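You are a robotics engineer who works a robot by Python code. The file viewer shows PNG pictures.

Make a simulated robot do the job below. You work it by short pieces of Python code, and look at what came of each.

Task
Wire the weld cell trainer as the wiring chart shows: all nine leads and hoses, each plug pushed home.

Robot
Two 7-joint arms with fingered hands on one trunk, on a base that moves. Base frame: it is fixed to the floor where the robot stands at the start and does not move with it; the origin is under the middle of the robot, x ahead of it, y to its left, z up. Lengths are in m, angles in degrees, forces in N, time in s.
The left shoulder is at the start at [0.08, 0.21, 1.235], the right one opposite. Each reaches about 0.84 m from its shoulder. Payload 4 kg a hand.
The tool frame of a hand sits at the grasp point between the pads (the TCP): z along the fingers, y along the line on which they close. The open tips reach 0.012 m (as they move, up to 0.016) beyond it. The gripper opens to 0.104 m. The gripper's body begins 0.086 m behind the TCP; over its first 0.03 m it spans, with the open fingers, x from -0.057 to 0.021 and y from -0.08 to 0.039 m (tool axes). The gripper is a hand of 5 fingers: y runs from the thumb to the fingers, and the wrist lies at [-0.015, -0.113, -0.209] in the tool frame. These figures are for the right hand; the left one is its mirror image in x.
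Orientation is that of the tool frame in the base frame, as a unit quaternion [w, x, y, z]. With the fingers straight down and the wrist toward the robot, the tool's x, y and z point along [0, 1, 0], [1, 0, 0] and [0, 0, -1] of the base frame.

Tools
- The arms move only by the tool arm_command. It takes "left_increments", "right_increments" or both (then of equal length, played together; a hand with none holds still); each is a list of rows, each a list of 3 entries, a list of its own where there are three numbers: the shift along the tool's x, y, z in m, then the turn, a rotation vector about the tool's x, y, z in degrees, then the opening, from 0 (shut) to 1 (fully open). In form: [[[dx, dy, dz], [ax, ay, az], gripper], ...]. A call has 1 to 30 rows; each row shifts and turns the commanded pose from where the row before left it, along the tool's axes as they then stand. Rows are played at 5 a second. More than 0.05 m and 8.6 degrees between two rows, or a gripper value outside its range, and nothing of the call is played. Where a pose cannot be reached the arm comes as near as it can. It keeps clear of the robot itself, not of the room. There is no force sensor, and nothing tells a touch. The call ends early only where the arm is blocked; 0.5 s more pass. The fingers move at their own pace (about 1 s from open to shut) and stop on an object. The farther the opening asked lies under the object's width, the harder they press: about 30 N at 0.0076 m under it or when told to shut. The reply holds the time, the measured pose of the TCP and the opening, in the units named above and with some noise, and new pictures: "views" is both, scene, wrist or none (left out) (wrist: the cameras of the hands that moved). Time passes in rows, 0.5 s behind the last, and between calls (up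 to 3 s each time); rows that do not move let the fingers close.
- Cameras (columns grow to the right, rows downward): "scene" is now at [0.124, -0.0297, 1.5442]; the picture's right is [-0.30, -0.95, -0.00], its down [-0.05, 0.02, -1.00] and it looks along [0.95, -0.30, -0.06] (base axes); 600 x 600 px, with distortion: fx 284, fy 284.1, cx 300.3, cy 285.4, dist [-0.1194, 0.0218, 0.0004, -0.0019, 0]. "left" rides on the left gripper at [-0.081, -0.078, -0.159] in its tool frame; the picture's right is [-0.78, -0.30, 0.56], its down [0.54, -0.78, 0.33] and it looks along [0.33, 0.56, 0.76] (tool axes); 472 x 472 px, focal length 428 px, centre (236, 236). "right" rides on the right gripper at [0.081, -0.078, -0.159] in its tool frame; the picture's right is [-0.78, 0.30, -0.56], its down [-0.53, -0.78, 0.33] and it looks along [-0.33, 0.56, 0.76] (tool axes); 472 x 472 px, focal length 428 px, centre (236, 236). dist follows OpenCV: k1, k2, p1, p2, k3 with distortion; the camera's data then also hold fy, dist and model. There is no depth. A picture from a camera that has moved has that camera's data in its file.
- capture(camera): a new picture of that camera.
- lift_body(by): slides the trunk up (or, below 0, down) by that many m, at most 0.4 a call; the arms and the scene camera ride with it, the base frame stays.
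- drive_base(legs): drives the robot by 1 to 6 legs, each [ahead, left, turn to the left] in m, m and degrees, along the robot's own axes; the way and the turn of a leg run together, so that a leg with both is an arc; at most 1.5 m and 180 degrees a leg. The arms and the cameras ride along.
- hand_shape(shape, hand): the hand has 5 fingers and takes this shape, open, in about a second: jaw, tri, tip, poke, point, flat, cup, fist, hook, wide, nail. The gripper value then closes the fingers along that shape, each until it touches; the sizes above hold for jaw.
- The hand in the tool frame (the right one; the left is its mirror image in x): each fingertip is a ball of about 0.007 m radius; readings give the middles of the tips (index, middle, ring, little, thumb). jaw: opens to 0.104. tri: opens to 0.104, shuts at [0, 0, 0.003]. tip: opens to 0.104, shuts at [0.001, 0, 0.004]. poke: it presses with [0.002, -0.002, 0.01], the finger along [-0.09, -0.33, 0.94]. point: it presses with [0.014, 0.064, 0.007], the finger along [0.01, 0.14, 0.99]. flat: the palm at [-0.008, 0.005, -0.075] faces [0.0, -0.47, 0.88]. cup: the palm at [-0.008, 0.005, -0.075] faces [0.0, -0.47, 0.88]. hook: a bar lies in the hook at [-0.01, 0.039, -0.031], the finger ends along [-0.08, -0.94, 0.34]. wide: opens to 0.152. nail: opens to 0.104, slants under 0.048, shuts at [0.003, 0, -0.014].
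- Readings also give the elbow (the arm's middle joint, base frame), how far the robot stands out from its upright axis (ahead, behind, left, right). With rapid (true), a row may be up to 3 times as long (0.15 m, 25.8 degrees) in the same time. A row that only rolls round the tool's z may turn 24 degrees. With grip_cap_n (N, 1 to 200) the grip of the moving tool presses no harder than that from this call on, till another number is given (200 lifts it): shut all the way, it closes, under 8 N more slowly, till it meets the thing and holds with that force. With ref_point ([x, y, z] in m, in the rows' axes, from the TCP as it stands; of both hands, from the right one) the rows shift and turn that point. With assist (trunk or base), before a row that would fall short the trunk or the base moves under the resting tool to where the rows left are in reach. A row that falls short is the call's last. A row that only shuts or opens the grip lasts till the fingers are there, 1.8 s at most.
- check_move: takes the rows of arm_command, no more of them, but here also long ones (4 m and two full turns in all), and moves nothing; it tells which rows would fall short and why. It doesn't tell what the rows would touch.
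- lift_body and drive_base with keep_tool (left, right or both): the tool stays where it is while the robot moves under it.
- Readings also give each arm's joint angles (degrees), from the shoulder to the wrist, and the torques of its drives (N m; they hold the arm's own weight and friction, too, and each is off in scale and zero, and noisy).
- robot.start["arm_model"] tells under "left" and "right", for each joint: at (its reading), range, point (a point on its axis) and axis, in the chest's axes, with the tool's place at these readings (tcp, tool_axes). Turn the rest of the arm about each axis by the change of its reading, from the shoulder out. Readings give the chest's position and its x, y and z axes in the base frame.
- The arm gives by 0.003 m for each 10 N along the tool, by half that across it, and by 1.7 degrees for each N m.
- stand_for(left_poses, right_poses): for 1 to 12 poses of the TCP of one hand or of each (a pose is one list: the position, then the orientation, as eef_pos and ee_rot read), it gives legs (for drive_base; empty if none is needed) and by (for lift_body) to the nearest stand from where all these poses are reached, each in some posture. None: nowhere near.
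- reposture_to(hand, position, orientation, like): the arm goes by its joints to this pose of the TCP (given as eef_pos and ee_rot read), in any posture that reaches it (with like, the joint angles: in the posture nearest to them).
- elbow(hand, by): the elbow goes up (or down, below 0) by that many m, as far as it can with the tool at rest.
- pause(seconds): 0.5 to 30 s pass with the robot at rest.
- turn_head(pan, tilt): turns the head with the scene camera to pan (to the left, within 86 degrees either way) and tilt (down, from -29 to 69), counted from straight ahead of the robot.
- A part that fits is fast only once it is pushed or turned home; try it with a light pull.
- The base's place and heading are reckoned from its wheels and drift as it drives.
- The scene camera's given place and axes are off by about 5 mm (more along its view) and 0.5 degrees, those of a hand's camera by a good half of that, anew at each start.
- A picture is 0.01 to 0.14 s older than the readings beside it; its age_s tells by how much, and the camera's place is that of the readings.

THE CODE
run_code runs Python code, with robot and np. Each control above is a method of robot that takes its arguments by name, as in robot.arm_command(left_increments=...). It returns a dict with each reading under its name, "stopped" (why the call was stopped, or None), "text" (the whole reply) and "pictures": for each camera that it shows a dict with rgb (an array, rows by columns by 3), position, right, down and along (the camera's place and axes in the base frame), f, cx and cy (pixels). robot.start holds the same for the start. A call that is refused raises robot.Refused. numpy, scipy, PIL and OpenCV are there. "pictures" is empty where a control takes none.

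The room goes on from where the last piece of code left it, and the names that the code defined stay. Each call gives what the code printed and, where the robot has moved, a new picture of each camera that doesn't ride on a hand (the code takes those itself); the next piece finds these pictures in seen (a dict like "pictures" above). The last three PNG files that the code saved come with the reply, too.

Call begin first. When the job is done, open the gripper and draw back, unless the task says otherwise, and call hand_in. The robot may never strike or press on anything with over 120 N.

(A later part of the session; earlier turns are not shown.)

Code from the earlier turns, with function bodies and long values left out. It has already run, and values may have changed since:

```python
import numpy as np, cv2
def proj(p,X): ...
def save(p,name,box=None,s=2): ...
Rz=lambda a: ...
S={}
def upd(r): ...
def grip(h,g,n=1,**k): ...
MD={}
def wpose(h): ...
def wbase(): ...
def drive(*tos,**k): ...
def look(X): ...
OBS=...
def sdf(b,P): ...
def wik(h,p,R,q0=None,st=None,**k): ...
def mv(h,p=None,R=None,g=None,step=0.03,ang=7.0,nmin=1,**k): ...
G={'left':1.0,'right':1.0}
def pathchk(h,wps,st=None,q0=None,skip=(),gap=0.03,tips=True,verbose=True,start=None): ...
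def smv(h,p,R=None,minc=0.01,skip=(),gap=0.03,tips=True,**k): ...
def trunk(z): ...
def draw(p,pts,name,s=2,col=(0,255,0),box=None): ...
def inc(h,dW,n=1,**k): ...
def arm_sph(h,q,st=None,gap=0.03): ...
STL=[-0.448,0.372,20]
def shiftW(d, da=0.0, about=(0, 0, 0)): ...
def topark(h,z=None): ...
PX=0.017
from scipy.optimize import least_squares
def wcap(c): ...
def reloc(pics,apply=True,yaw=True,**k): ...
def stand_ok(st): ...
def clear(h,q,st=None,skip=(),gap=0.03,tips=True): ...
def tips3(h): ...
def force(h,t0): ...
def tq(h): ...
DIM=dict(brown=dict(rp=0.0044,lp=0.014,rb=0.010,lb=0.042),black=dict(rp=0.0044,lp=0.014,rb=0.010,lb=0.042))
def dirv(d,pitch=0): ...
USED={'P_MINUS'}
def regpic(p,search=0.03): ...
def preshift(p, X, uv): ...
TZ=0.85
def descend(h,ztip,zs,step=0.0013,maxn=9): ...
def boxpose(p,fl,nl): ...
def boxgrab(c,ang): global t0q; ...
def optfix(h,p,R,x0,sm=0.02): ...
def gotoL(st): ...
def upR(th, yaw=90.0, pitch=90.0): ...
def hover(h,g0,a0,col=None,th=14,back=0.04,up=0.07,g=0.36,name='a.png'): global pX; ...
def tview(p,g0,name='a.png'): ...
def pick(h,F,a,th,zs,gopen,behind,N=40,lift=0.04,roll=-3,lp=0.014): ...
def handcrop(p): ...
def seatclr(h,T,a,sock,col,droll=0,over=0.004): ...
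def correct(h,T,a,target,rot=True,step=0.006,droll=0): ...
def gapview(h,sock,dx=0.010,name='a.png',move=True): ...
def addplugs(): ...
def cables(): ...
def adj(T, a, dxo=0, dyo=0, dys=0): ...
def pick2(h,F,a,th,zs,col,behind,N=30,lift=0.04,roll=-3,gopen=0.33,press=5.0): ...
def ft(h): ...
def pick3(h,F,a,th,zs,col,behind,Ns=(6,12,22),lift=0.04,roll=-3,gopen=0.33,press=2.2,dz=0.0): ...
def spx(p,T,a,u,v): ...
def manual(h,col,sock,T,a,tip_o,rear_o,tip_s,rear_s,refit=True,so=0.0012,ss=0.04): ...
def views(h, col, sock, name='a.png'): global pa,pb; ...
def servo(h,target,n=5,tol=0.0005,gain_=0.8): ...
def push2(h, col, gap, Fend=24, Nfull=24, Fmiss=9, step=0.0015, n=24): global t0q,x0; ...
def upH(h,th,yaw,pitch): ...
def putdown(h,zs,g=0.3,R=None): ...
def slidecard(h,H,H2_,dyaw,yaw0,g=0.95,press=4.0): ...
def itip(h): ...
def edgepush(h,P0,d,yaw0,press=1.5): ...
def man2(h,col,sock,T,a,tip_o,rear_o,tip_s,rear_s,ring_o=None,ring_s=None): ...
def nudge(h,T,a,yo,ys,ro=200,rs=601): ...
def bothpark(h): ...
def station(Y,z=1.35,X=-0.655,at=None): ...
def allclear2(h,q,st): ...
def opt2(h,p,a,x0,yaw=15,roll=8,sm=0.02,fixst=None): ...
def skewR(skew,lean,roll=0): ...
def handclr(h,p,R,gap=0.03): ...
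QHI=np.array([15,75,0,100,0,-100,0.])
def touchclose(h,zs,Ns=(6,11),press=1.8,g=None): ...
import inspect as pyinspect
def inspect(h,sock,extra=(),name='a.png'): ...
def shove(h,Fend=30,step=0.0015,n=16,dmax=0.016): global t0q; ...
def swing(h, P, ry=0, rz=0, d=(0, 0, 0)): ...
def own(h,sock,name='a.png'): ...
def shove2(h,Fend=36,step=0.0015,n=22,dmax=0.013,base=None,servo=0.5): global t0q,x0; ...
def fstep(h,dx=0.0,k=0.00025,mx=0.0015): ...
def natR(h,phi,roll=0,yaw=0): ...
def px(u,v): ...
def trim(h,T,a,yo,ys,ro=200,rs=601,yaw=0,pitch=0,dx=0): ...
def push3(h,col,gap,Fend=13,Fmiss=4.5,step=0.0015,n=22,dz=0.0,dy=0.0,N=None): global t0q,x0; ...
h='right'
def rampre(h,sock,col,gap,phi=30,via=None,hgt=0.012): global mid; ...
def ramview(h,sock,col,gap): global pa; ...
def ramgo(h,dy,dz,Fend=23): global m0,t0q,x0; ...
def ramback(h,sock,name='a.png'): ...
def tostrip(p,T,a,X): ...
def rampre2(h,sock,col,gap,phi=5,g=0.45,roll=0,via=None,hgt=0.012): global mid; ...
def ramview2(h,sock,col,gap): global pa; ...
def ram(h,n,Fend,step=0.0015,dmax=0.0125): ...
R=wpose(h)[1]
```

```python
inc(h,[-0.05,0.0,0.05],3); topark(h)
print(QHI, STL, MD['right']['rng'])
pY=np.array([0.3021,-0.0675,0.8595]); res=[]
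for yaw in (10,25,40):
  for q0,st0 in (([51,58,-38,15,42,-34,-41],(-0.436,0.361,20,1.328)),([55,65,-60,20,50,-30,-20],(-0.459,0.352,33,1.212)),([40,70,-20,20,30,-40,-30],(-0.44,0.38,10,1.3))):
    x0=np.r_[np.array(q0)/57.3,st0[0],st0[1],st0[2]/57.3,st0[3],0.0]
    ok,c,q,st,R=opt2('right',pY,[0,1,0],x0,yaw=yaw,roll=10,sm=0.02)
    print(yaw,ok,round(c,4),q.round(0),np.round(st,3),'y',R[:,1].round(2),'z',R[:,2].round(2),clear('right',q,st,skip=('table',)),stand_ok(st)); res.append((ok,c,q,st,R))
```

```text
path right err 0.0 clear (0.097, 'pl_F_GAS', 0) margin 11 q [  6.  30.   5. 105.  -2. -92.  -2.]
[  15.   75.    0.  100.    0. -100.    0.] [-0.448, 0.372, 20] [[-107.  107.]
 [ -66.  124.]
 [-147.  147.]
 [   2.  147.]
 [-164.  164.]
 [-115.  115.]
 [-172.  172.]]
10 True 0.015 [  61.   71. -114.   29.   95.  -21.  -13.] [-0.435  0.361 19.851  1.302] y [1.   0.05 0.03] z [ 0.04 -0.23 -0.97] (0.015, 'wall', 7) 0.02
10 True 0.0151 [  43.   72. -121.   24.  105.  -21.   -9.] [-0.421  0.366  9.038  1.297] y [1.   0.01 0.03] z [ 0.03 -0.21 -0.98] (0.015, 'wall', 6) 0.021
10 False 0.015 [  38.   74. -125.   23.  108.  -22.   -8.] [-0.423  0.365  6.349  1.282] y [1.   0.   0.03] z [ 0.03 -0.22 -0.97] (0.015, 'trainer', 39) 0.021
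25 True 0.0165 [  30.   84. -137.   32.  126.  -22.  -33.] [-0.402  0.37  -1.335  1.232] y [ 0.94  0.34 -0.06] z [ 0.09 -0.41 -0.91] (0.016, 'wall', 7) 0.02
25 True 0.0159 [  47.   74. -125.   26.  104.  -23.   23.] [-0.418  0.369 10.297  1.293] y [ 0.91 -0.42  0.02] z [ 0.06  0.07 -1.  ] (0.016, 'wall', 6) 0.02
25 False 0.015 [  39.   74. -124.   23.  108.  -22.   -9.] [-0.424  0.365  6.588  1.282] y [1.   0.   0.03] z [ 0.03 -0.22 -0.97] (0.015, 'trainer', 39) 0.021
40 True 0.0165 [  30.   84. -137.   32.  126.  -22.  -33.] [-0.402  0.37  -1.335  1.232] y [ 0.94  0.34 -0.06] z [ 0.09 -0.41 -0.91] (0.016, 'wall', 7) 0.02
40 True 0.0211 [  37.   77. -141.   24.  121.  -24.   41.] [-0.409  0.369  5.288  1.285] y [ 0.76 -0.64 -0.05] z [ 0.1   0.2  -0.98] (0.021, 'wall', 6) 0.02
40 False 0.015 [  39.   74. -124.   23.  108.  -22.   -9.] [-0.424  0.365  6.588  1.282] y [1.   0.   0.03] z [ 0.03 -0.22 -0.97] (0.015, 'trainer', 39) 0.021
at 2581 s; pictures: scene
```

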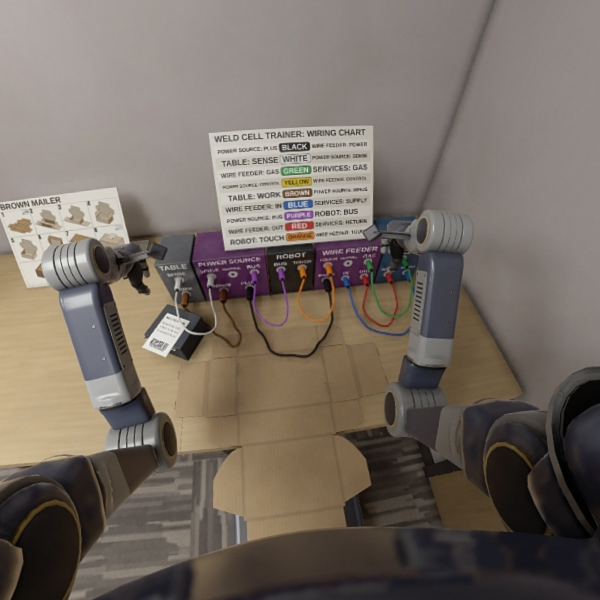

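```python
def clrs(h,q,st,gap=0.028):
    P,r=arm_sph(h,q,st,gap); keep=np.ones(len(P),bool); keep[[1,4]]=False
    o={k:round(float((sdf(OBS[k],P)-r)[keep].min()),3) for k in('wall','trainer','chart','post','sign','signb','blk')}
    t=(P[:,2]-r-TZ); o['table']=round(float(t[6:].min()),3); return o
out=[]
for st3 in [(-0.448,0.372,20),(-0.437,0.362,20),(-0.43,0.366,12),(-0.45,0.356,28),(-0.43,0.38,15)]:
  print(st3,stand_ok(st3))
  for z in (1.24,1.28,1.32):
    st=st3+(z,)
    for skew in (-15,0,15,30):
      for lean in (5,15,25):
        for roll in (-8,0,8):
            R=skewR(skew,lean,roll); p=pY-R[:,2]*0.0035
            q,e=wik('right',p,R,[45,58,-30,25,35,-35,-30],st,it=40)
            if e>5e-4 or q[3]<14: continue
            c=clrs('right',q,st); m=min(v for k,v in c.items() if k!='wall')
            out.append((min(m,0.03)+min(c['wall'],0.02)+min(q[3],28)*0.0006,st,(skew,lean,roll),q.round(0),c))
out.sort(key=lambda t:-t[0]); print(len(out))
for o in out[:14]: print(o[1:])
```

```text
(-0.448, 0.372, 20) 0.033
(-0.437, 0.362, 20) 0.022
(-0.43, 0.366, 12) 0.024
(-0.45, 0.356, 28) 0.02
(-0.43, 0.38, 15) 0.024
360
((-0.437, 0.362, 20, 1.28), (0, 15, 8), array([ 49.,  62., -33.,  19.,  26., -46., -23.]), {'wall': 0.007, 'trainer': 0.024, 'chart': 0.058, 'post': 0.068, 'sign': 0.167, 'signb': 0.176, 'blk': 0.146, 'table': 0.038})
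((-0.45, 0.356, 28, 1.28), (0, 15, 8), array([ 59.,  61., -33.,  20.,  27., -47., -25.]), {'wall': 0.007, 'trainer': 0.023, 'chart': 0.062, 'post': 0.068, 'sign': 0.167, 'signb': 0.176, 'blk': 0.143, 'table': 0.038})
((-0.437, 0.362, 20, 1.32), (-15, 25, 8), array([ 49.,  57., -36.,  19.,  29., -36., -41.]), {'wall': 0.011, 'trainer': 0.018, 'chart': 0.064, 'post': 0.074, 'sign': 0.168, 'signb': 0.17, 'blk': 0.164, 'table': 0.033})
((-0.45, 0.356, 28, 1.32), (-15, 25, 8), array([ 60.,  56., -35.,  21.,  30., -37., -44.]), {'wall': 0.011, 'trainer': 0.017, 'chart': 0.066, 'post': 0.074, 'sign': 0.168, 'signb': 0.169, 'blk': 0.16, 'table': 0.033})
((-0.437, 0.362, 20, 1.28), (-15, 15, 8), array([ 50.,  63., -32.,  17.,  39., -47., -47.]), {'wall': 0.008, 'trainer': 0.021, 'chart': 0.04, 'post': 0.045, 'sign': 0.189, 'signb': 0.196, 'blk': 0.15, 'table': 0.038})
((-0.45, 0.356, 28, 1.32), (30, 5, 0), array([ 57.,  56., -28.,  20.,   7., -39.,  18.]), {'wall': 0.012, 'trainer': 0.015, 'chart': 0.076, 'post': 0.083, 'sign': 0.165, 'signb': 0.178, 'blk': 0.159, 'table': 0.045})
((-0.45, 0.356, 28, 1.28), (-15, 15, 8), array([ 60.,  63., -30.,  18.,  38., -47., -50.]), {'wall': 0.008, 'trainer': 0.02, 'chart': 0.045, 'post': 0.045, 'sign': 0.189, 'signb': 0.196, 'blk': 0.147, 'table': 0.038})
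((-0.437, 0.362, 20, 1.32), (30, 5, 0), array([ 47.,  57., -31.,  18.,   8., -39.,  22.]), {'wall': 0.012, 'trainer': 0.015, 'chart': 0.073, 'post': 0.083, 'sign': 0.165, 'signb': 0.178, 'blk': 0.163, 'table': 0.045})
((-0.437, 0.362, 20, 1.28), (15, 15, 8), array([ 45.,  64., -34.,  15.,  16., -47.,  -0.]), {'wall': 0.002, 'trainer': 0.027, 'chart': 0.077, 'post': 0.093, 'sign': 0.155, 'signb': 0.165, 'blk': 0.155, 'table': 0.038})
((-0.45, 0.356, 28, 1.24), (15, 5, 8), array([ 60.,  65., -28.,  22.,  25., -55.,  -8.]), {'wall': 0.005, 'trainer': 0.019, 'chart': 0.052, 'post': 0.056, 'sign': 0.181, 'signb': 0.196, 'blk': 0.116, 'table': 0.04})
((-0.45, 0.356, 28, 1.24), (0, 5, 8), array([ 61.,  67., -27.,  17.,  35., -55., -30.]), {'wall': 0.007, 'trainer': 0.02, 'chart': 0.037, 'post': 0.036, 'sign': 0.193, 'signb': 0.208, 'blk': 0.127, 'table': 0.041})
((-0.45, 0.356, 28, 1.28), (15, 15, 8), array([ 56.,  63., -32.,  17.,  15., -48.,  -3.]), {'wall': 0.002, 'trainer': 0.025, 'chart': 0.08, 'post': 0.093, 'sign': 0.155, 'signb': 0.165, 'blk': 0.15, 'table': 0.038})
((-0.437, 0.362, 20, 1.24), (0, 5, 8), array([ 51.,  67., -29.,  17.,  35., -54., -28.]), {'wall': 0.007, 'trainer': 0.02, 'chart': 0.033, 'post': 0.036, 'sign': 0.193, 'signb': 0.208, 'blk': 0.129, 'table': 0.041})
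((-0.437, 0.362, 20, 1.32), (15, 5, 0), array([ 50.,  57., -29.,  18.,  25., -36.,  -7.]), {'wall': 0.011, 'trainer': 0.015, 'chart': 0.048, 'post': 0.054, 'sign': 0.175, 'signb': 0.187, 'blk': 0.162, 'table': 0.045})
at 2581 s; pictures: none, as the robot has not moved
```

```python
stY=(-0.447,0.360,25,1.305); print(stand_ok(stY))
RY=skewR(18,9,2); pG=pY-RY[:,2]*0.0035
q,e=wik('right',pG,RY,[50,58,-30,20,20,-40,-5],stY,it=60); print(e,q.round(0),clrs('right',q,stY),clrs('right',q,stY,0.02)); print(clear('left',S['left_joint angles'],stY))
upd(robot.hand_shape(shape='tip',hand=h)); G[h]=0.28; grip(h,0.28,grip_cap_n=10)
trunk(1.43); drive([-0.73,-0.22,0],[-0.73,0.36,0],[-0.73,0.36,25])
pA=np.array([0.12,0.13,1.13]); off=np.array([-0.73-stY[0],0,1.43-stY[3]])
RA=skewR(18,0,2)
smv(h,pA+off,RA,minc=0.03); print(S[h+'_joint angles'])
q0=np.array(S[h+'_joint angles']); print(clear(h,q0,stY),clear(h,q0,stY[:3]+(1.43,)))
pathchk(h,[(np.array([0.25,0.06,1.02]),RY),(pG+[-0.005,0.025,0.07],RY),(pG,RY)],st=stY,q0=q0,skip=('table',),gap=0.028);
```

```text
0.023
3.5629023051603365e-05 [ 55.  58. -30.  20.  16. -41.   1.] {'wall': 0.009, 'trainer': 0.017, 'chart': 0.067, 'post': 0.074, 'sign': 0.163, 'signb': 0.175, 'blk': 0.153, 'table': 0.044} {'wall': 0.011, 'trainer': 0.017, 'chart': 0.067, 'post': 0.074, 'sign': 0.163, 'signb': 0.175, 'blk': 0.153, 'table': 0.044}
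(0.088, 'levers', 46)
base [-0.7284  0.3574 25.4935]
path right err 0.0001 clear (0.251, 'trainer', 1) margin 1 q [  14.   45.   28.  111.  -23. -114.  -14.]
[18.1, 44.2, 22.9, 111.5, -19.4, -115.6, -10.9]
(0.083, 'trainer', 1) (0.173, 'chart', 12)
path right err 0.0001 clear (0.009, 'wall', 6) margin 3 q [ 45.  57.  22.  20. -22. -40. -12.]
at 2596 s; pictures: scene
```

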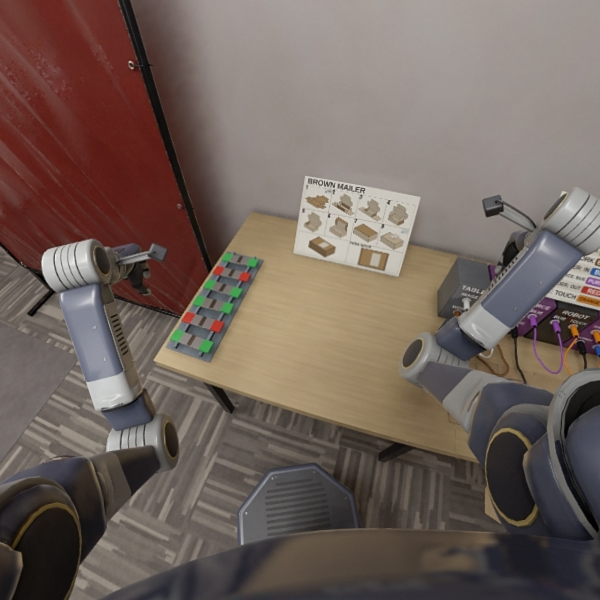

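```python
drive([-0.58,0.362,25]); p=look([0,-0.3,0.93]); reloc([p],search=0.03); print(wbase())
save(p,'a.png')
```

```text
base [-0.579   0.3641 24.9935]
reloc n 4 d [10.7  5.8 -0. ] yaw 0.38 rms px 3.42
[-0.584   0.3623 24.6119]
at 2599 s; pictures: scene, a.png
```

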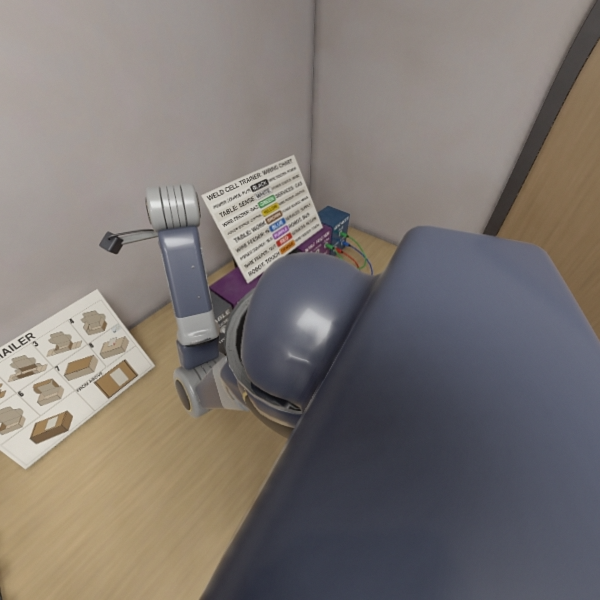

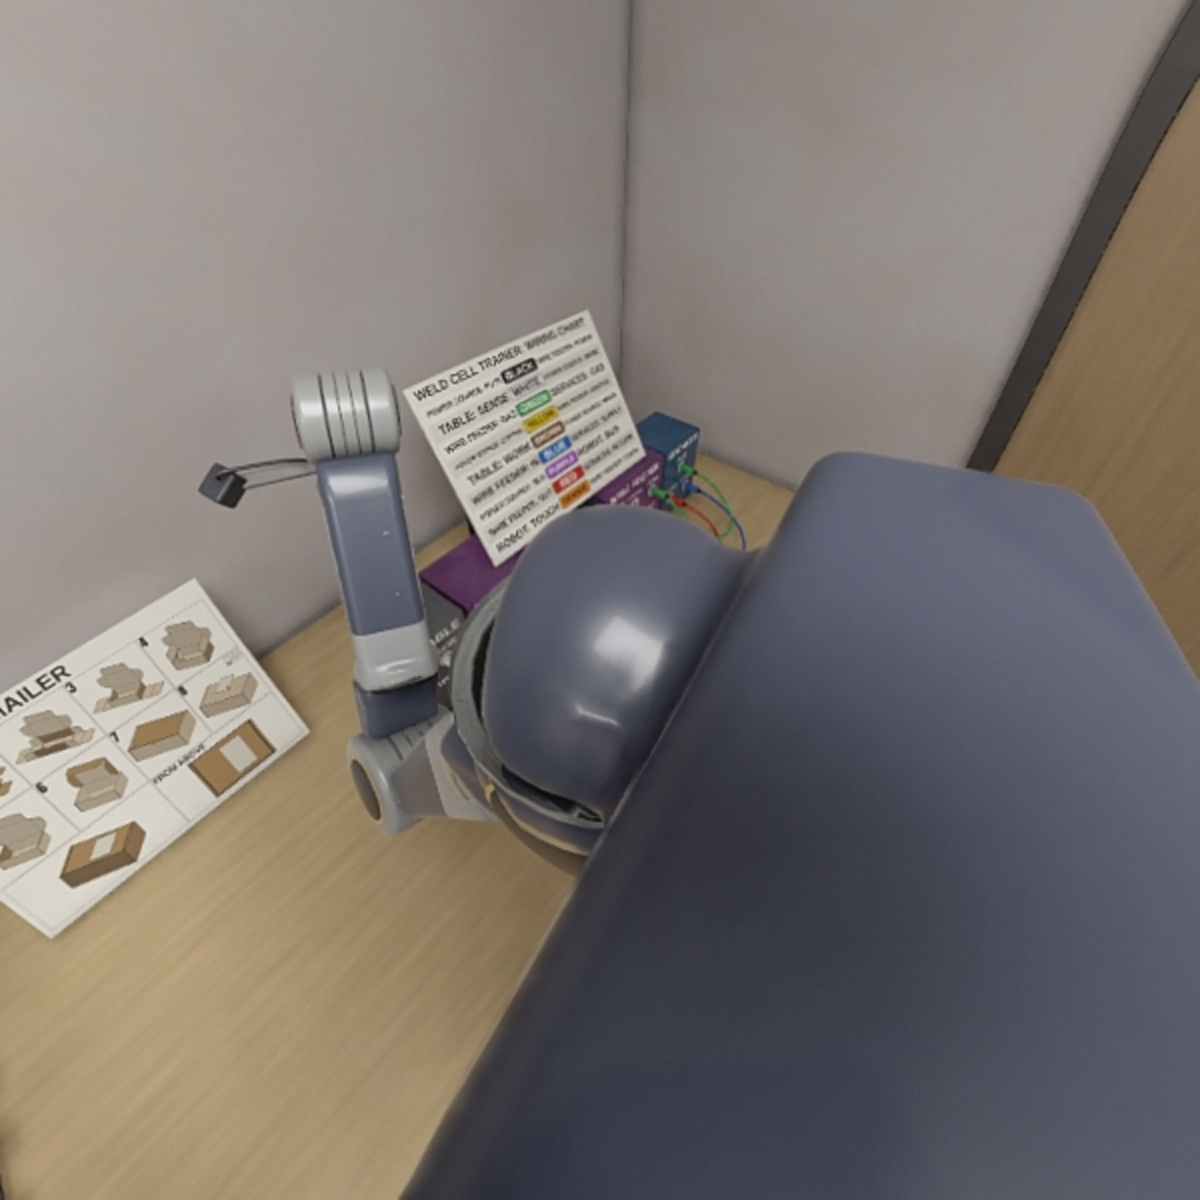

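```python
def corners(b):
    c,hs,R=b; return [c+R@(hs*np.array(s)) for s in [(-1,sy,sz) for sy in(1,-1) for sz in(1,-1)]]
LM=corners(OBS['chart'])+corners(OBS['sign'])+[np.array([PX,0.095,1.038]),np.array([0.135,0.095,1.038])]
p=look([0.1,0.1,1.0]); print(np.round(LM,3))
draw(p,LM,'a.png',s=3,box=(40,100,560,460),col=(255,0,0)); pr=wcap('right'); draw(pr,LM,'b.png',s=2,col=(255,0,0));
```

```text
[[ 0.207 -0.097  1.297]
 [ 0.044 -0.097  1.038]
 [ 0.207 -0.525  1.297]
 [ 0.044 -0.525  1.038]
 [ 0.305  0.682  1.112]
 [ 0.153  0.682  0.848]
 [ 0.305  0.248  1.112]
 [ 0.153  0.248  0.848]
 [ 0.017  0.095  1.038]
 [ 0.135  0.095  1.038]]
at 2601 s; pictures: scene, a.png, b.png
```

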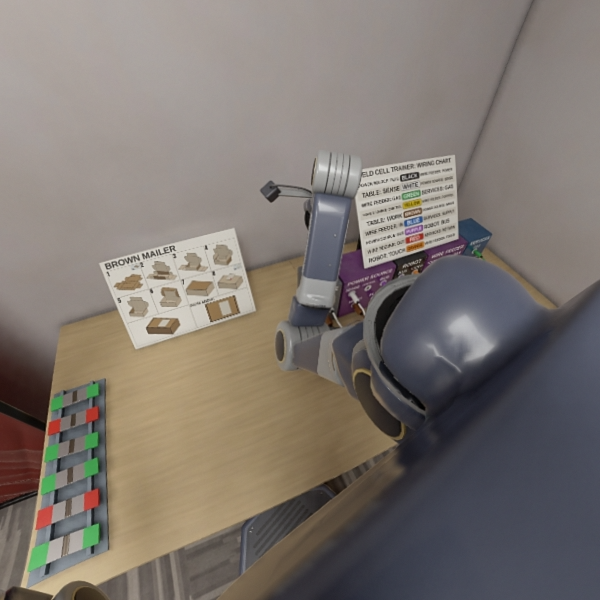

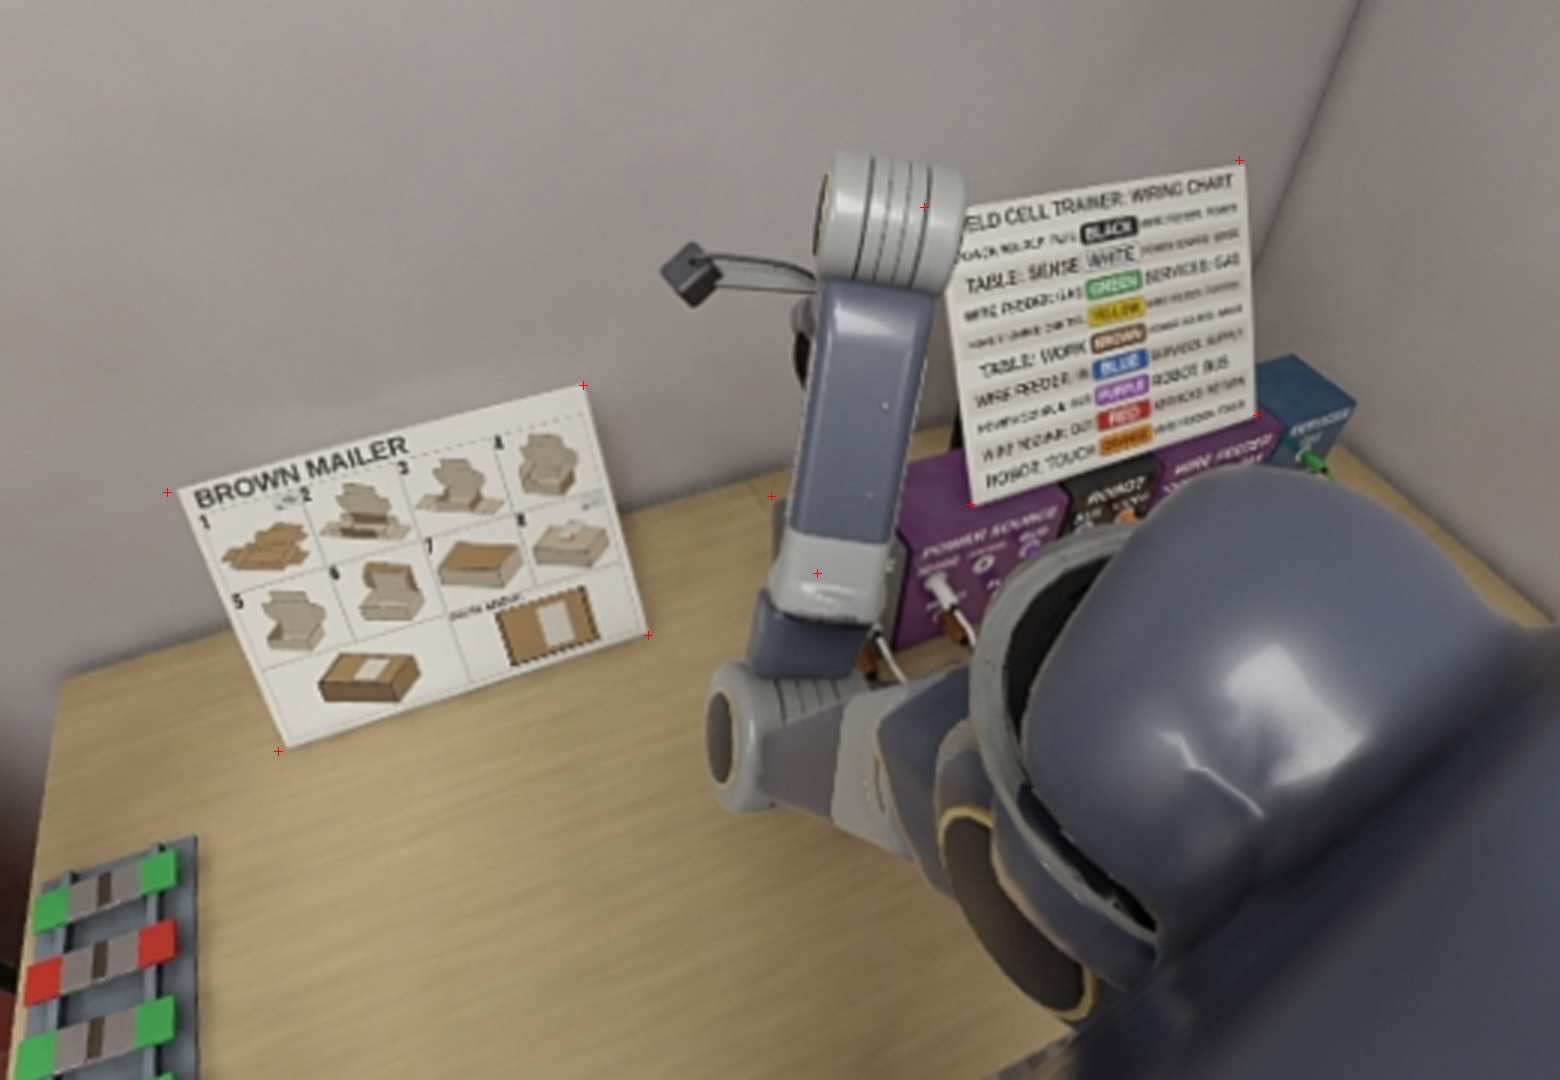

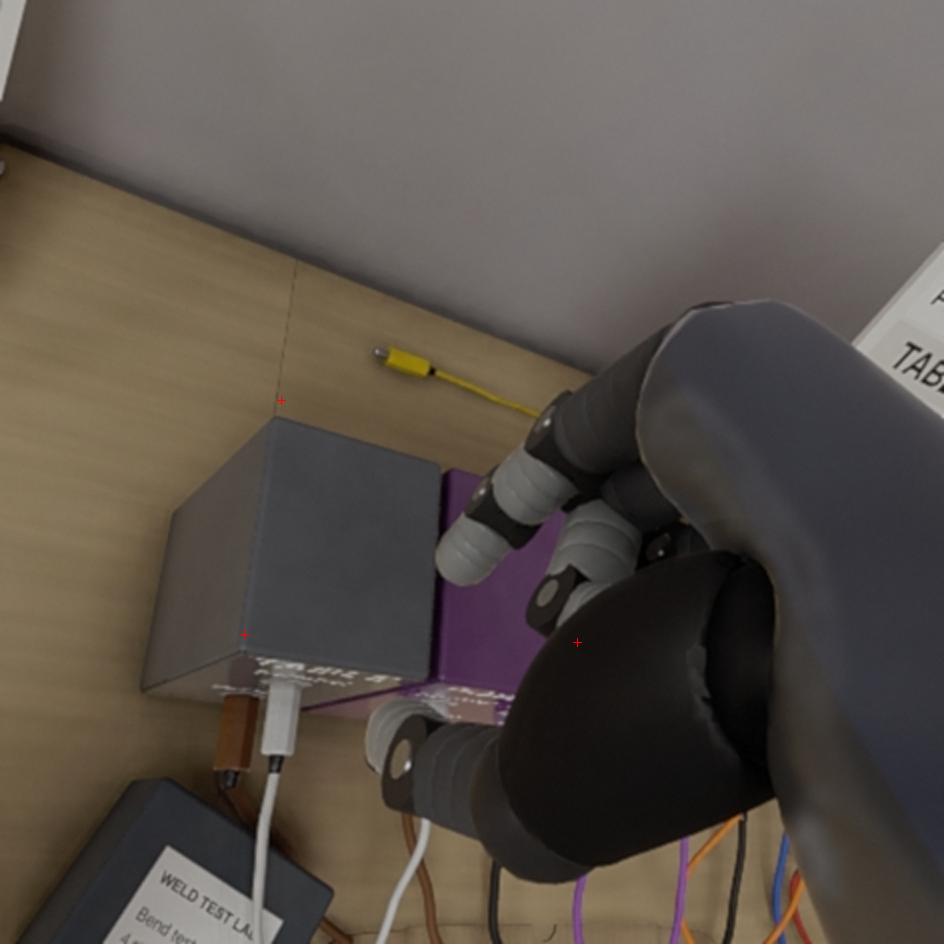

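```python
def lmfit(obs,apply=True):
    c=np.mean([o[1] for o in obs],0); c[2]=0
    def f(x): return np.r_[np.concatenate([(proj(p,(np.array(X)-c)@Rz(x[2]).T+c+[x[0],x[1],0])-np.array(uv))/s for p,X,uv,s in obs]),x[2]/0.01]
    s=least_squares(f,np.zeros(3),x_scale=0.001,loss='soft_l1'); print('d',(s.x[:2]*1000).round(1),'yaw',np.degrees(s.x[2]).round(2),'res',s.fun[:-1].round(1))
    if apply: shiftW(s.x[:2],np.degrees(s.x[2]),c)
sc=lambda u,v:(40+(u+.5)/3-.5,100+(v+.5)/3-.5); h2=lambda u,v:((u+.5)/2-.5,(v+.5)/2-.5)
obs=[(p,LM[1],sc(973,505),0.7),(p,LM[2],sc(1245,164),0.7),(p,LM[3],sc(1258,414),0.7),(p,LM[6],sc(586,385),1.0),(p,LM[7],sc(649,633),1.0),
     (pr,LM[8],h2(245,651),1.0),(pr,LM[9],h2(276,417),1.5),(pr,[0.3017,-0.0535,0.8585],h2(388,357),1.0),(pr,[0.3028,-0.090,0.8585],h2(428,369),1.0)]
lmfit(obs); print(wbase())
```

```text
d [-5.3  0.9] yaw 0.7 res [-0.2  0.7 -3.2 -2.  -0.3  0.5 -1.1  1.7  0.3  2.5 -0.6 -0.3  0.6 -1.4  2.6  1.1  1.7  1.2]
[-0.5732  0.3706 23.912 ]
at 2601 s; pictures: none, as the robot has not moved
```

```python
drive([-0.449,0.363,25]); print(wpose(h)[0],stand_ok(wbase()))
p=look([0.15,0.05,1.0]); pr=wcap('right')
Yf=np.array([0.3017,-0.0535,0.8585]); Yr=np.array([0.3028,-0.090,0.8585])
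draw(p,LM,'a.png',s=2,col=(255,0,0)); draw(pr,LM+[Yf,Yr,[0.363,0.05,TZ],[0.363,-0.1,TZ]],'b.png',s=2,col=(255,0,0));
```

```text
base [-0.4503  0.3648 25.112 ]
[0.1189 0.1293 1.2542] 0.026
at 2604 s; pictures: scene, a.png, b.png
```

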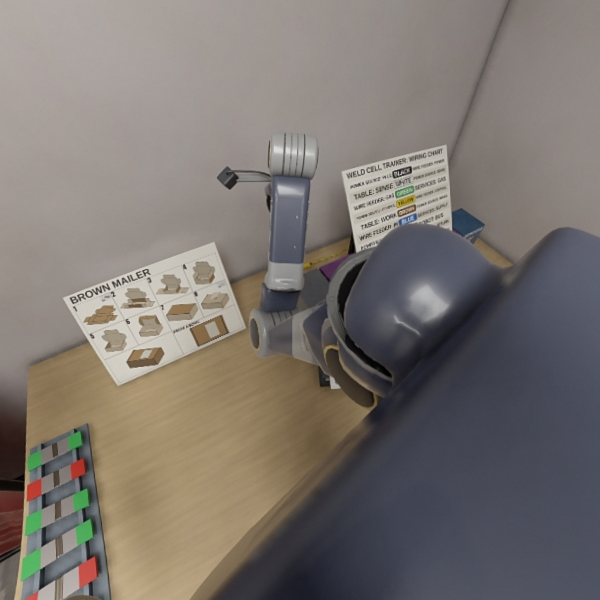

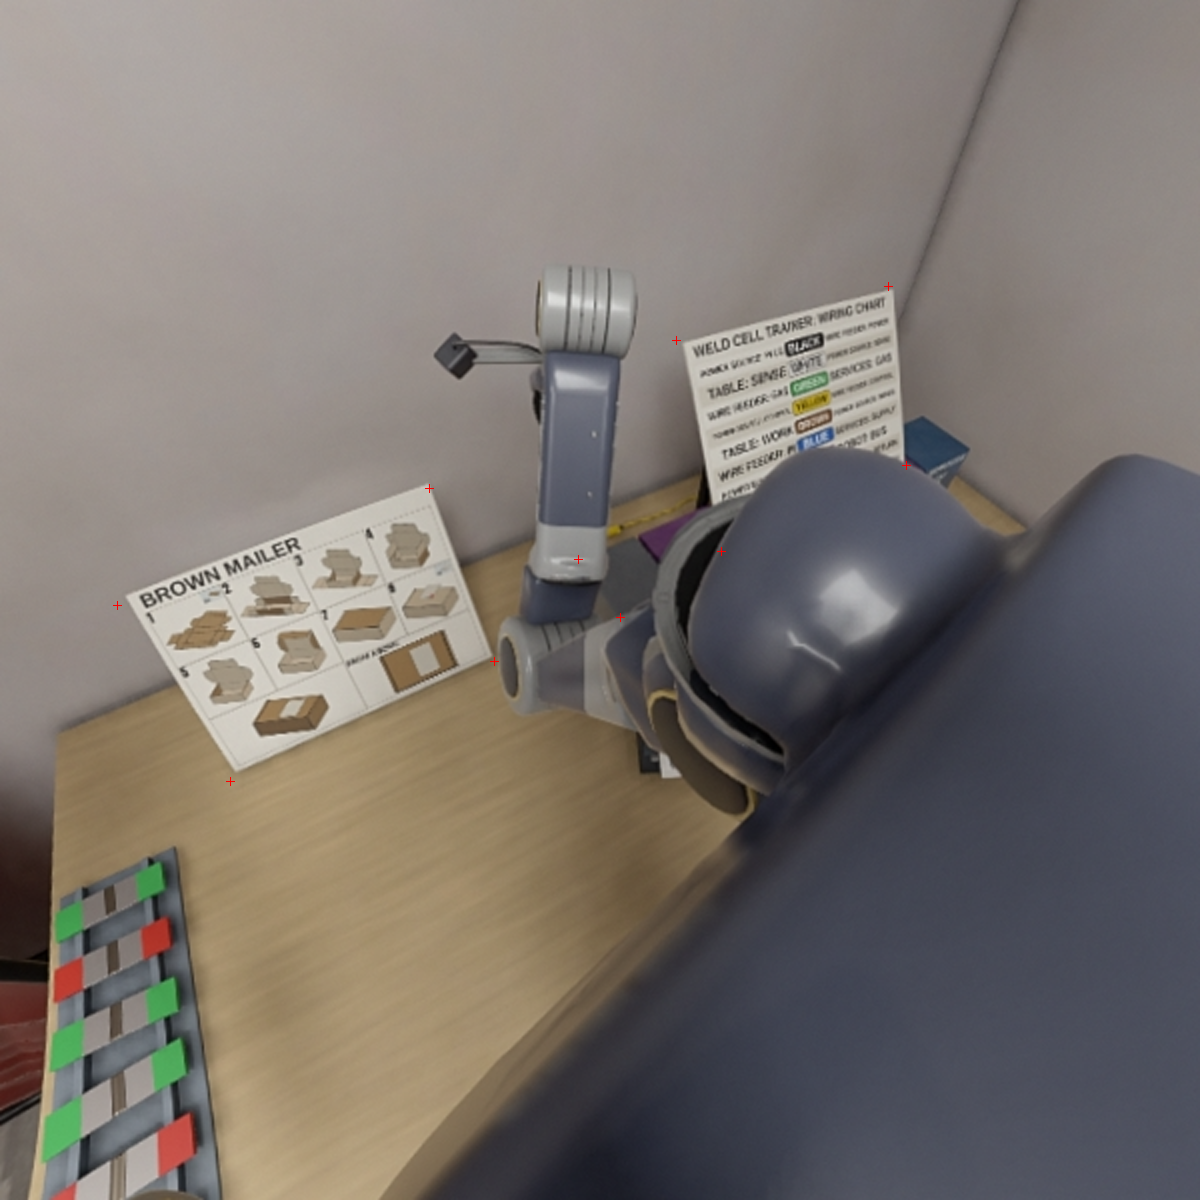

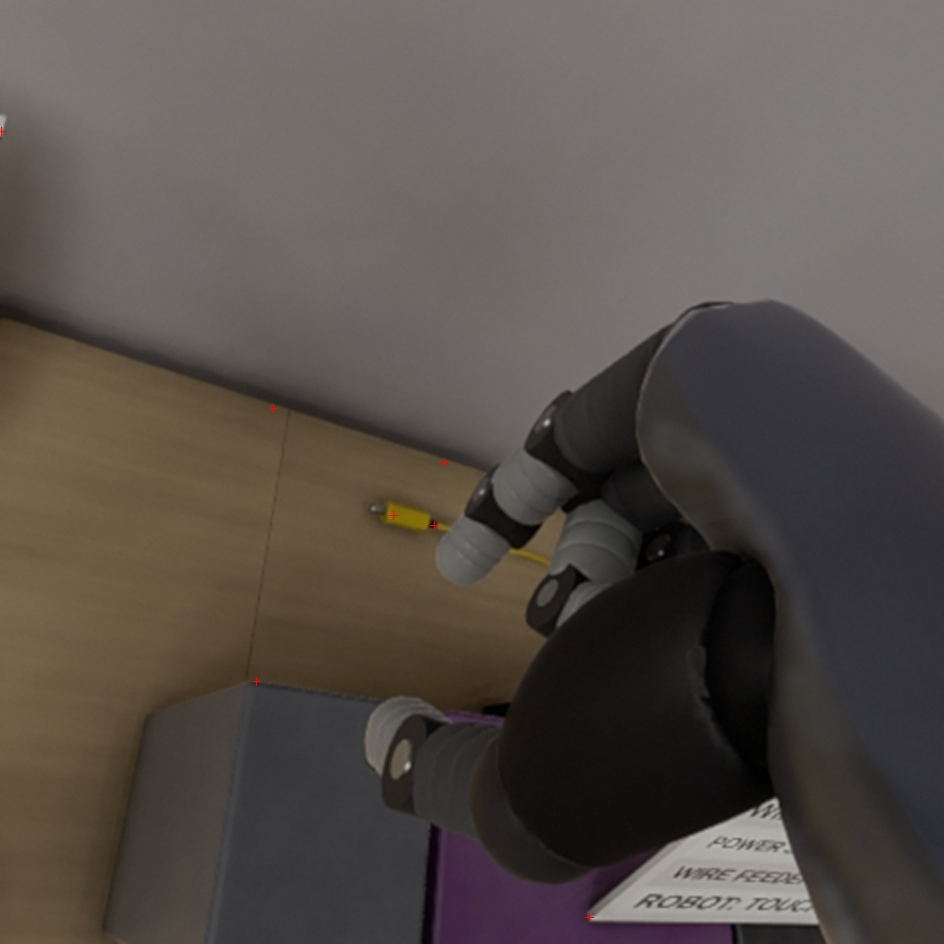

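```python
shiftW([0,0.005]); trunk(1.305); print(wpose(h)[0],clear(h,S[h+'_joint angles']),clear('left',S['left_joint angles']))
pH=pG+[-0.012,0.04,0.065]
e,w,q=pathchk(h,[(np.array([0.24,0.07,1.04]),RY),(pH,RY)],start=wpose(h),skip=('table',),gap=0.028); print(clrs(h,q,None))
if e<0.002 and w[0]>0.015:
    mv(h,[0.24,0.07,1.04],RY,step=0.02); q=np.array(S[h+'_joint angles']); print(q,clrs(h,q,None))
    e,w,q=pathchk(h,[(pH,RY)],start=wpose(h),skip=('table',),gap=0.028); print(clrs(h,q,None))
    if w[0]>0.015: mv(h,pH,RY,step=0.015)
q=np.array(S[h+'_joint angles']); print(q,clrs(h,q,None),S['chest position'])
g0=np.array([0.3021,-0.07,TZ+0.0083]); pX=wcap(h); tview(pX,g0)
```

```text
[0.1157 0.1244 1.1312] (0.084, 'trainer', 1) (0.09, 'levers', 46)
path right err 0.0001 clear (0.021, 'wall', 6) margin 3 q [ 37.  51.  23.  44. -20. -57. -12.]
{'wall': 0.021, 'trainer': 0.048, 'chart': 0.084, 'post': 0.111, 'sign': 0.127, 'signb': 0.174, 'blk': 0.133, 'table': 0.109}
mv err right [ 0.0016  0.0008 -0.004 ] 0.5
[ 23.4  46.   20.7  77.7 -21.9 -85.1  -8. ] {'wall': 0.072, 'trainer': 0.069, 'chart': 0.15, 'post': 0.173, 'sign': 0.12, 'signb': 0.186, 'blk': 0.127, 'table': 0.178}
path right err 0.0 clear (0.021, 'wall', 6) margin 34 q [ 37.  51.  23.  44. -20. -57. -12.]
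{'wall': 0.021, 'trainer': 0.047, 'chart': 0.084, 'post': 0.111, 'sign': 0.127, 'signb': 0.174, 'blk': 0.132, 'table': 0.109}
[ 36.9  51.   22.4  46.2 -18.8 -58.4 -12.5] {'wall': 0.023, 'trainer': 0.048, 'chart': 0.079, 'post': 0.109, 'sign': 0.13, 'signb': 0.179, 'blk': 0.13, 'table': 0.116} [1.2937, -0.6864, 1.3058]
at 2611 s; pictures: scene, a.png
```

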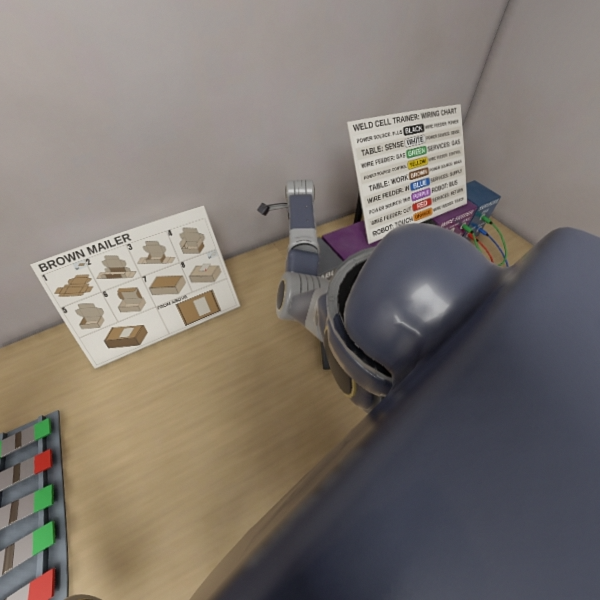

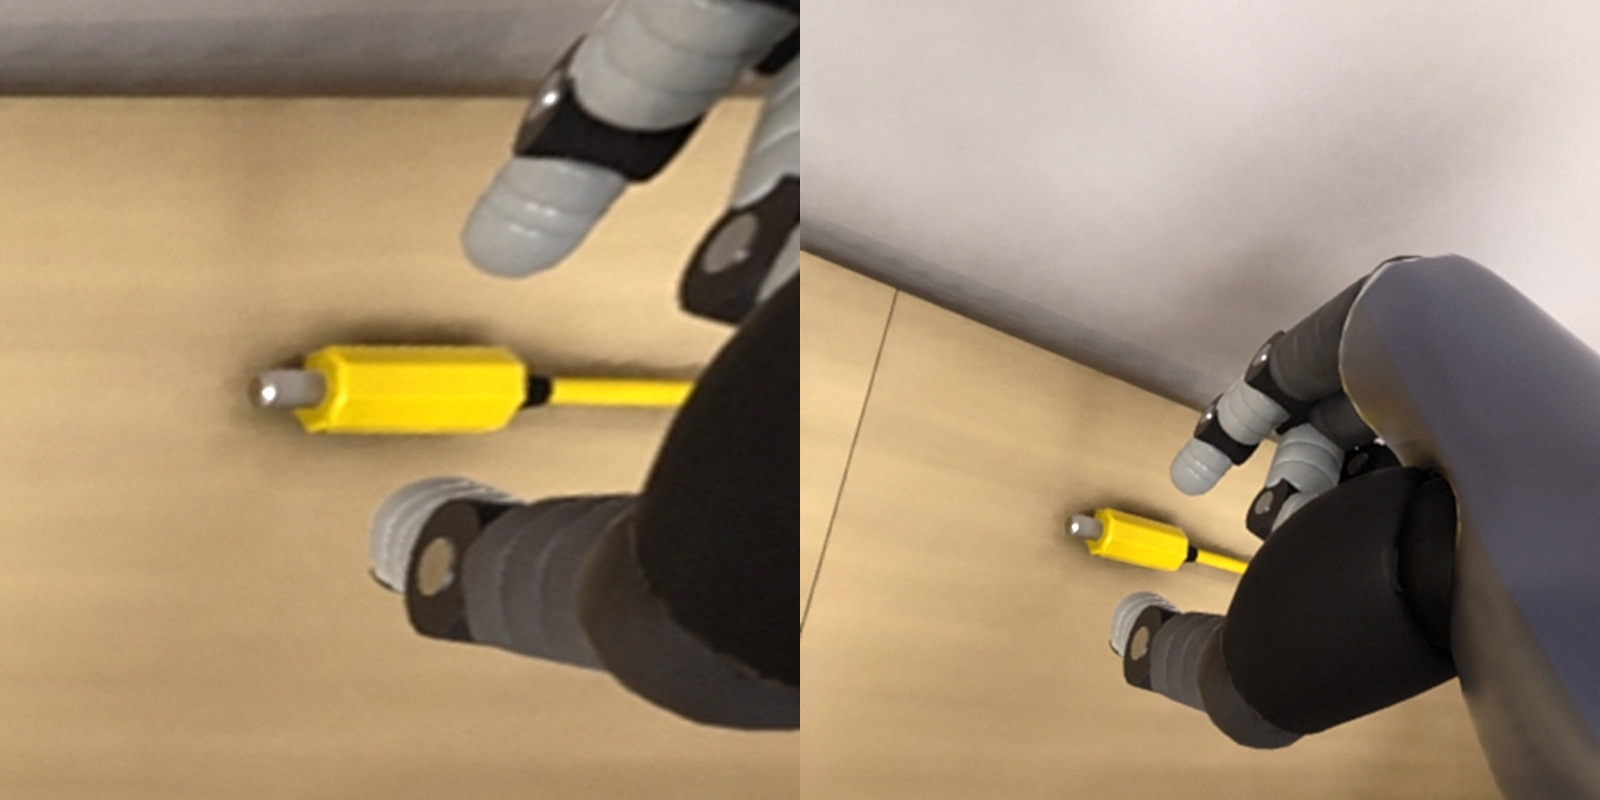

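```python
h='right'
DIM['yellow']=dict(DIM['orange']); print(DIM)
print(wpose(h)[0],wbase(),S[h+'_joint angles'],G)
pY=np.array([0.304,-0.0675,0.8595]); pG=pY-RY[:,2]*0.0035
print(RY.round(3))
p1=pG+[-0.002,0.004,0.025]
e,w,q=pathchk(h,[(p1,RY),(pG,RY)],skip=('table',),gap=0.028,start=wpose(h)); print(clrs(h,q,None))
e,w,q=pathchk(h,[(p1,RY)],skip=('table',),gap=0.028,start=wpose(h)); print(clrs(h,q,None))
p=wcap(h); g0=np.array([0.3021,-0.07,TZ+0.0083]); tview(p,g0)
```

```text
{'brown': {'rp': 0.0044, 'lp': 0.014, 'rb': 0.01, 'lb': 0.042}, 'black': {'rp': 0.0044, 'lp': 0.014, 'rb': 0.01, 'lb': 0.042}, 'white': {'rp': 0.0035, 'lp': 0.011, 'rb': 0.009, 'lb': 0.036}, 'purple': {'rp': 0.0038, 'lp': 0.011, 'rb': 0.009, 'lb': 0.036}, 'orange': {'rp': 0.0038, 'lp': 0.011, 'rb': 0.009, 'lb': 0.036}, 'blue': {'rp': 0.0028, 'lp': 0.015, 'rb': 0.0078, 'lb': 0.034}, 'red': {'rp': 0.0026, 'lp': 0.015, 'rb': 0.0078, 'lb': 0.034}, 'green': {'rp': 0.0028, 'lp': 0.015, 'rb': 0.0078, 'lb': 0.034}, 'yellow': {'rp': 0.0038, 'lp': 0.011, 'rb': 0.009, 'lb': 0.036}}
[ 0.2909 -0.0272  0.9305] [-0.4504  0.3598 25.112 ] [36.9, 51.0, 22.4, 46.2, -18.8, -58.4, -12.5] {'left': 0.3, 'right': 0.28}
[[ 0.3    0.95  -0.081]
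 [ 0.941 -0.309 -0.138]
 [-0.156 -0.035 -0.987]]
path right err 0.0002 clear (0.007, 'wall', 6) margin 13 q [ 46.  60.  21.  15. -22. -38.  -9.]
{'wall': 0.007, 'trainer': 0.021, 'chart': 0.079, 'post': 0.074, 'sign': 0.163, 'signb': 0.175, 'blk': 0.161, 'table': 0.044}
path right err 0.0002 clear (0.009, 'wall', 6) margin 23 q [ 44.  57.  22.  25. -21. -45. -12.]
{'wall': 0.009, 'trainer': 0.037, 'chart': 0.077, 'post': 0.078, 'sign': 0.159, 'signb': 0.181, 'blk': 0.151, 'table': 0.069}
at 2611 s; pictures: a.png
```

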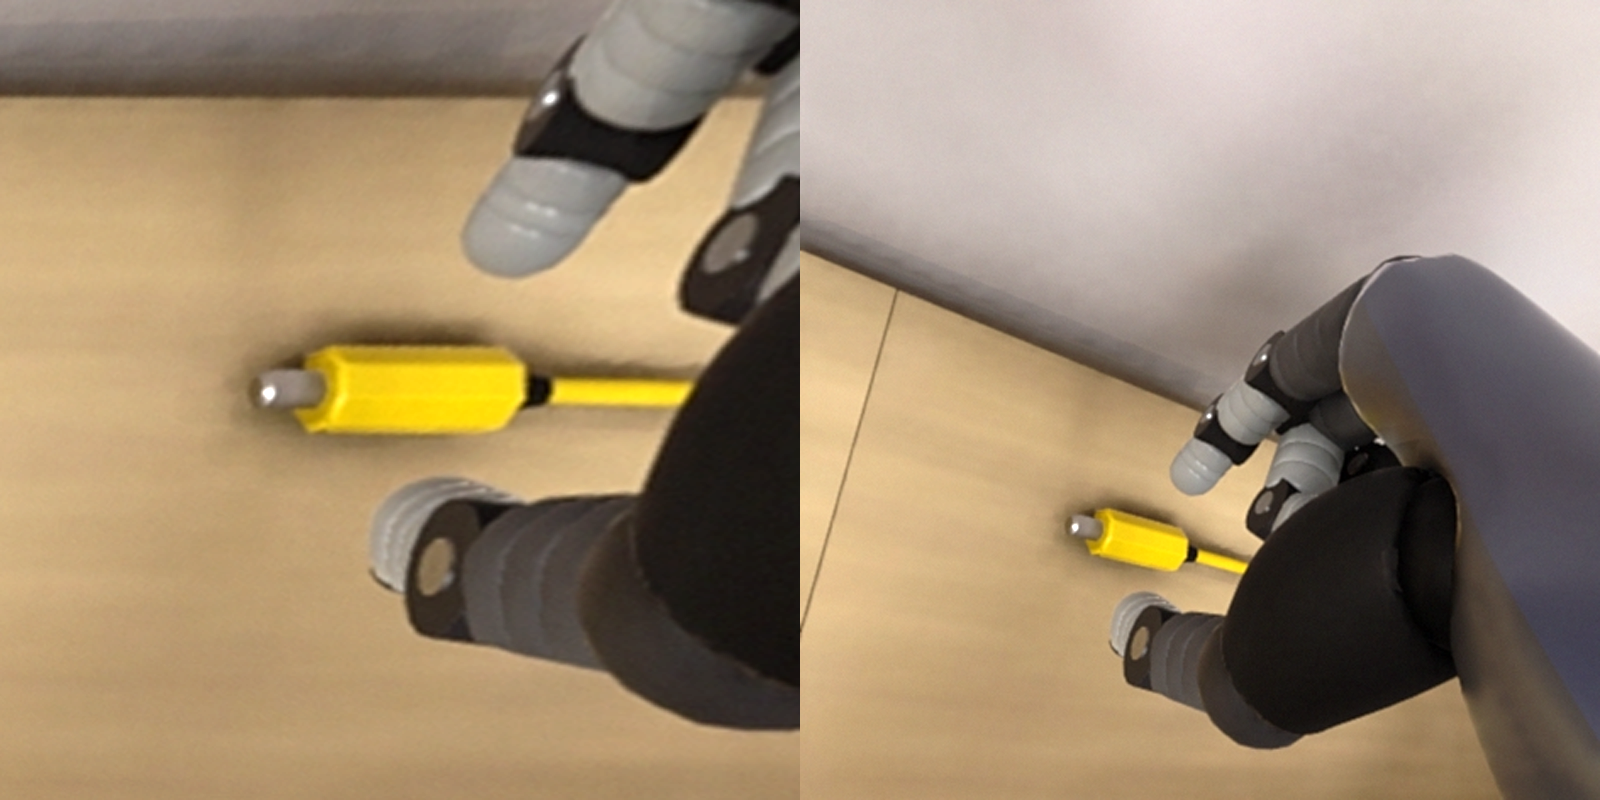

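```python
t0=tq(h)
p1=pG+[-0.003,0.002,0.024]
mv(h,p1,RY,step=0.008); print(force(h,t0).round(1),wpose(h)[0],S[h+'_joint angles'],clrs(h,S[h+'_joint angles'],None))
p=wcap(h); tview(p,g0); print(tips3(h))
```

```text
[-0.4  0.2  1.3] [ 0.3011 -0.0664  0.8894] [43.8, 56.4, 21.7, 27.5, -19.9, -46.0, -13.0] {'wall': 0.013, 'trainer': 0.037, 'chart': 0.071, 'post': 0.074, 'sign': 0.163, 'signb': 0.185, 'blk': 0.146, 'table': 0.072}
[[ 0.3216 -0.0739  0.8839]
 [ 0.2986 -0.0663  0.9377]
 [ 0.2793 -0.0594  0.8868]]
at 2613 s; pictures: scene, a.png
```

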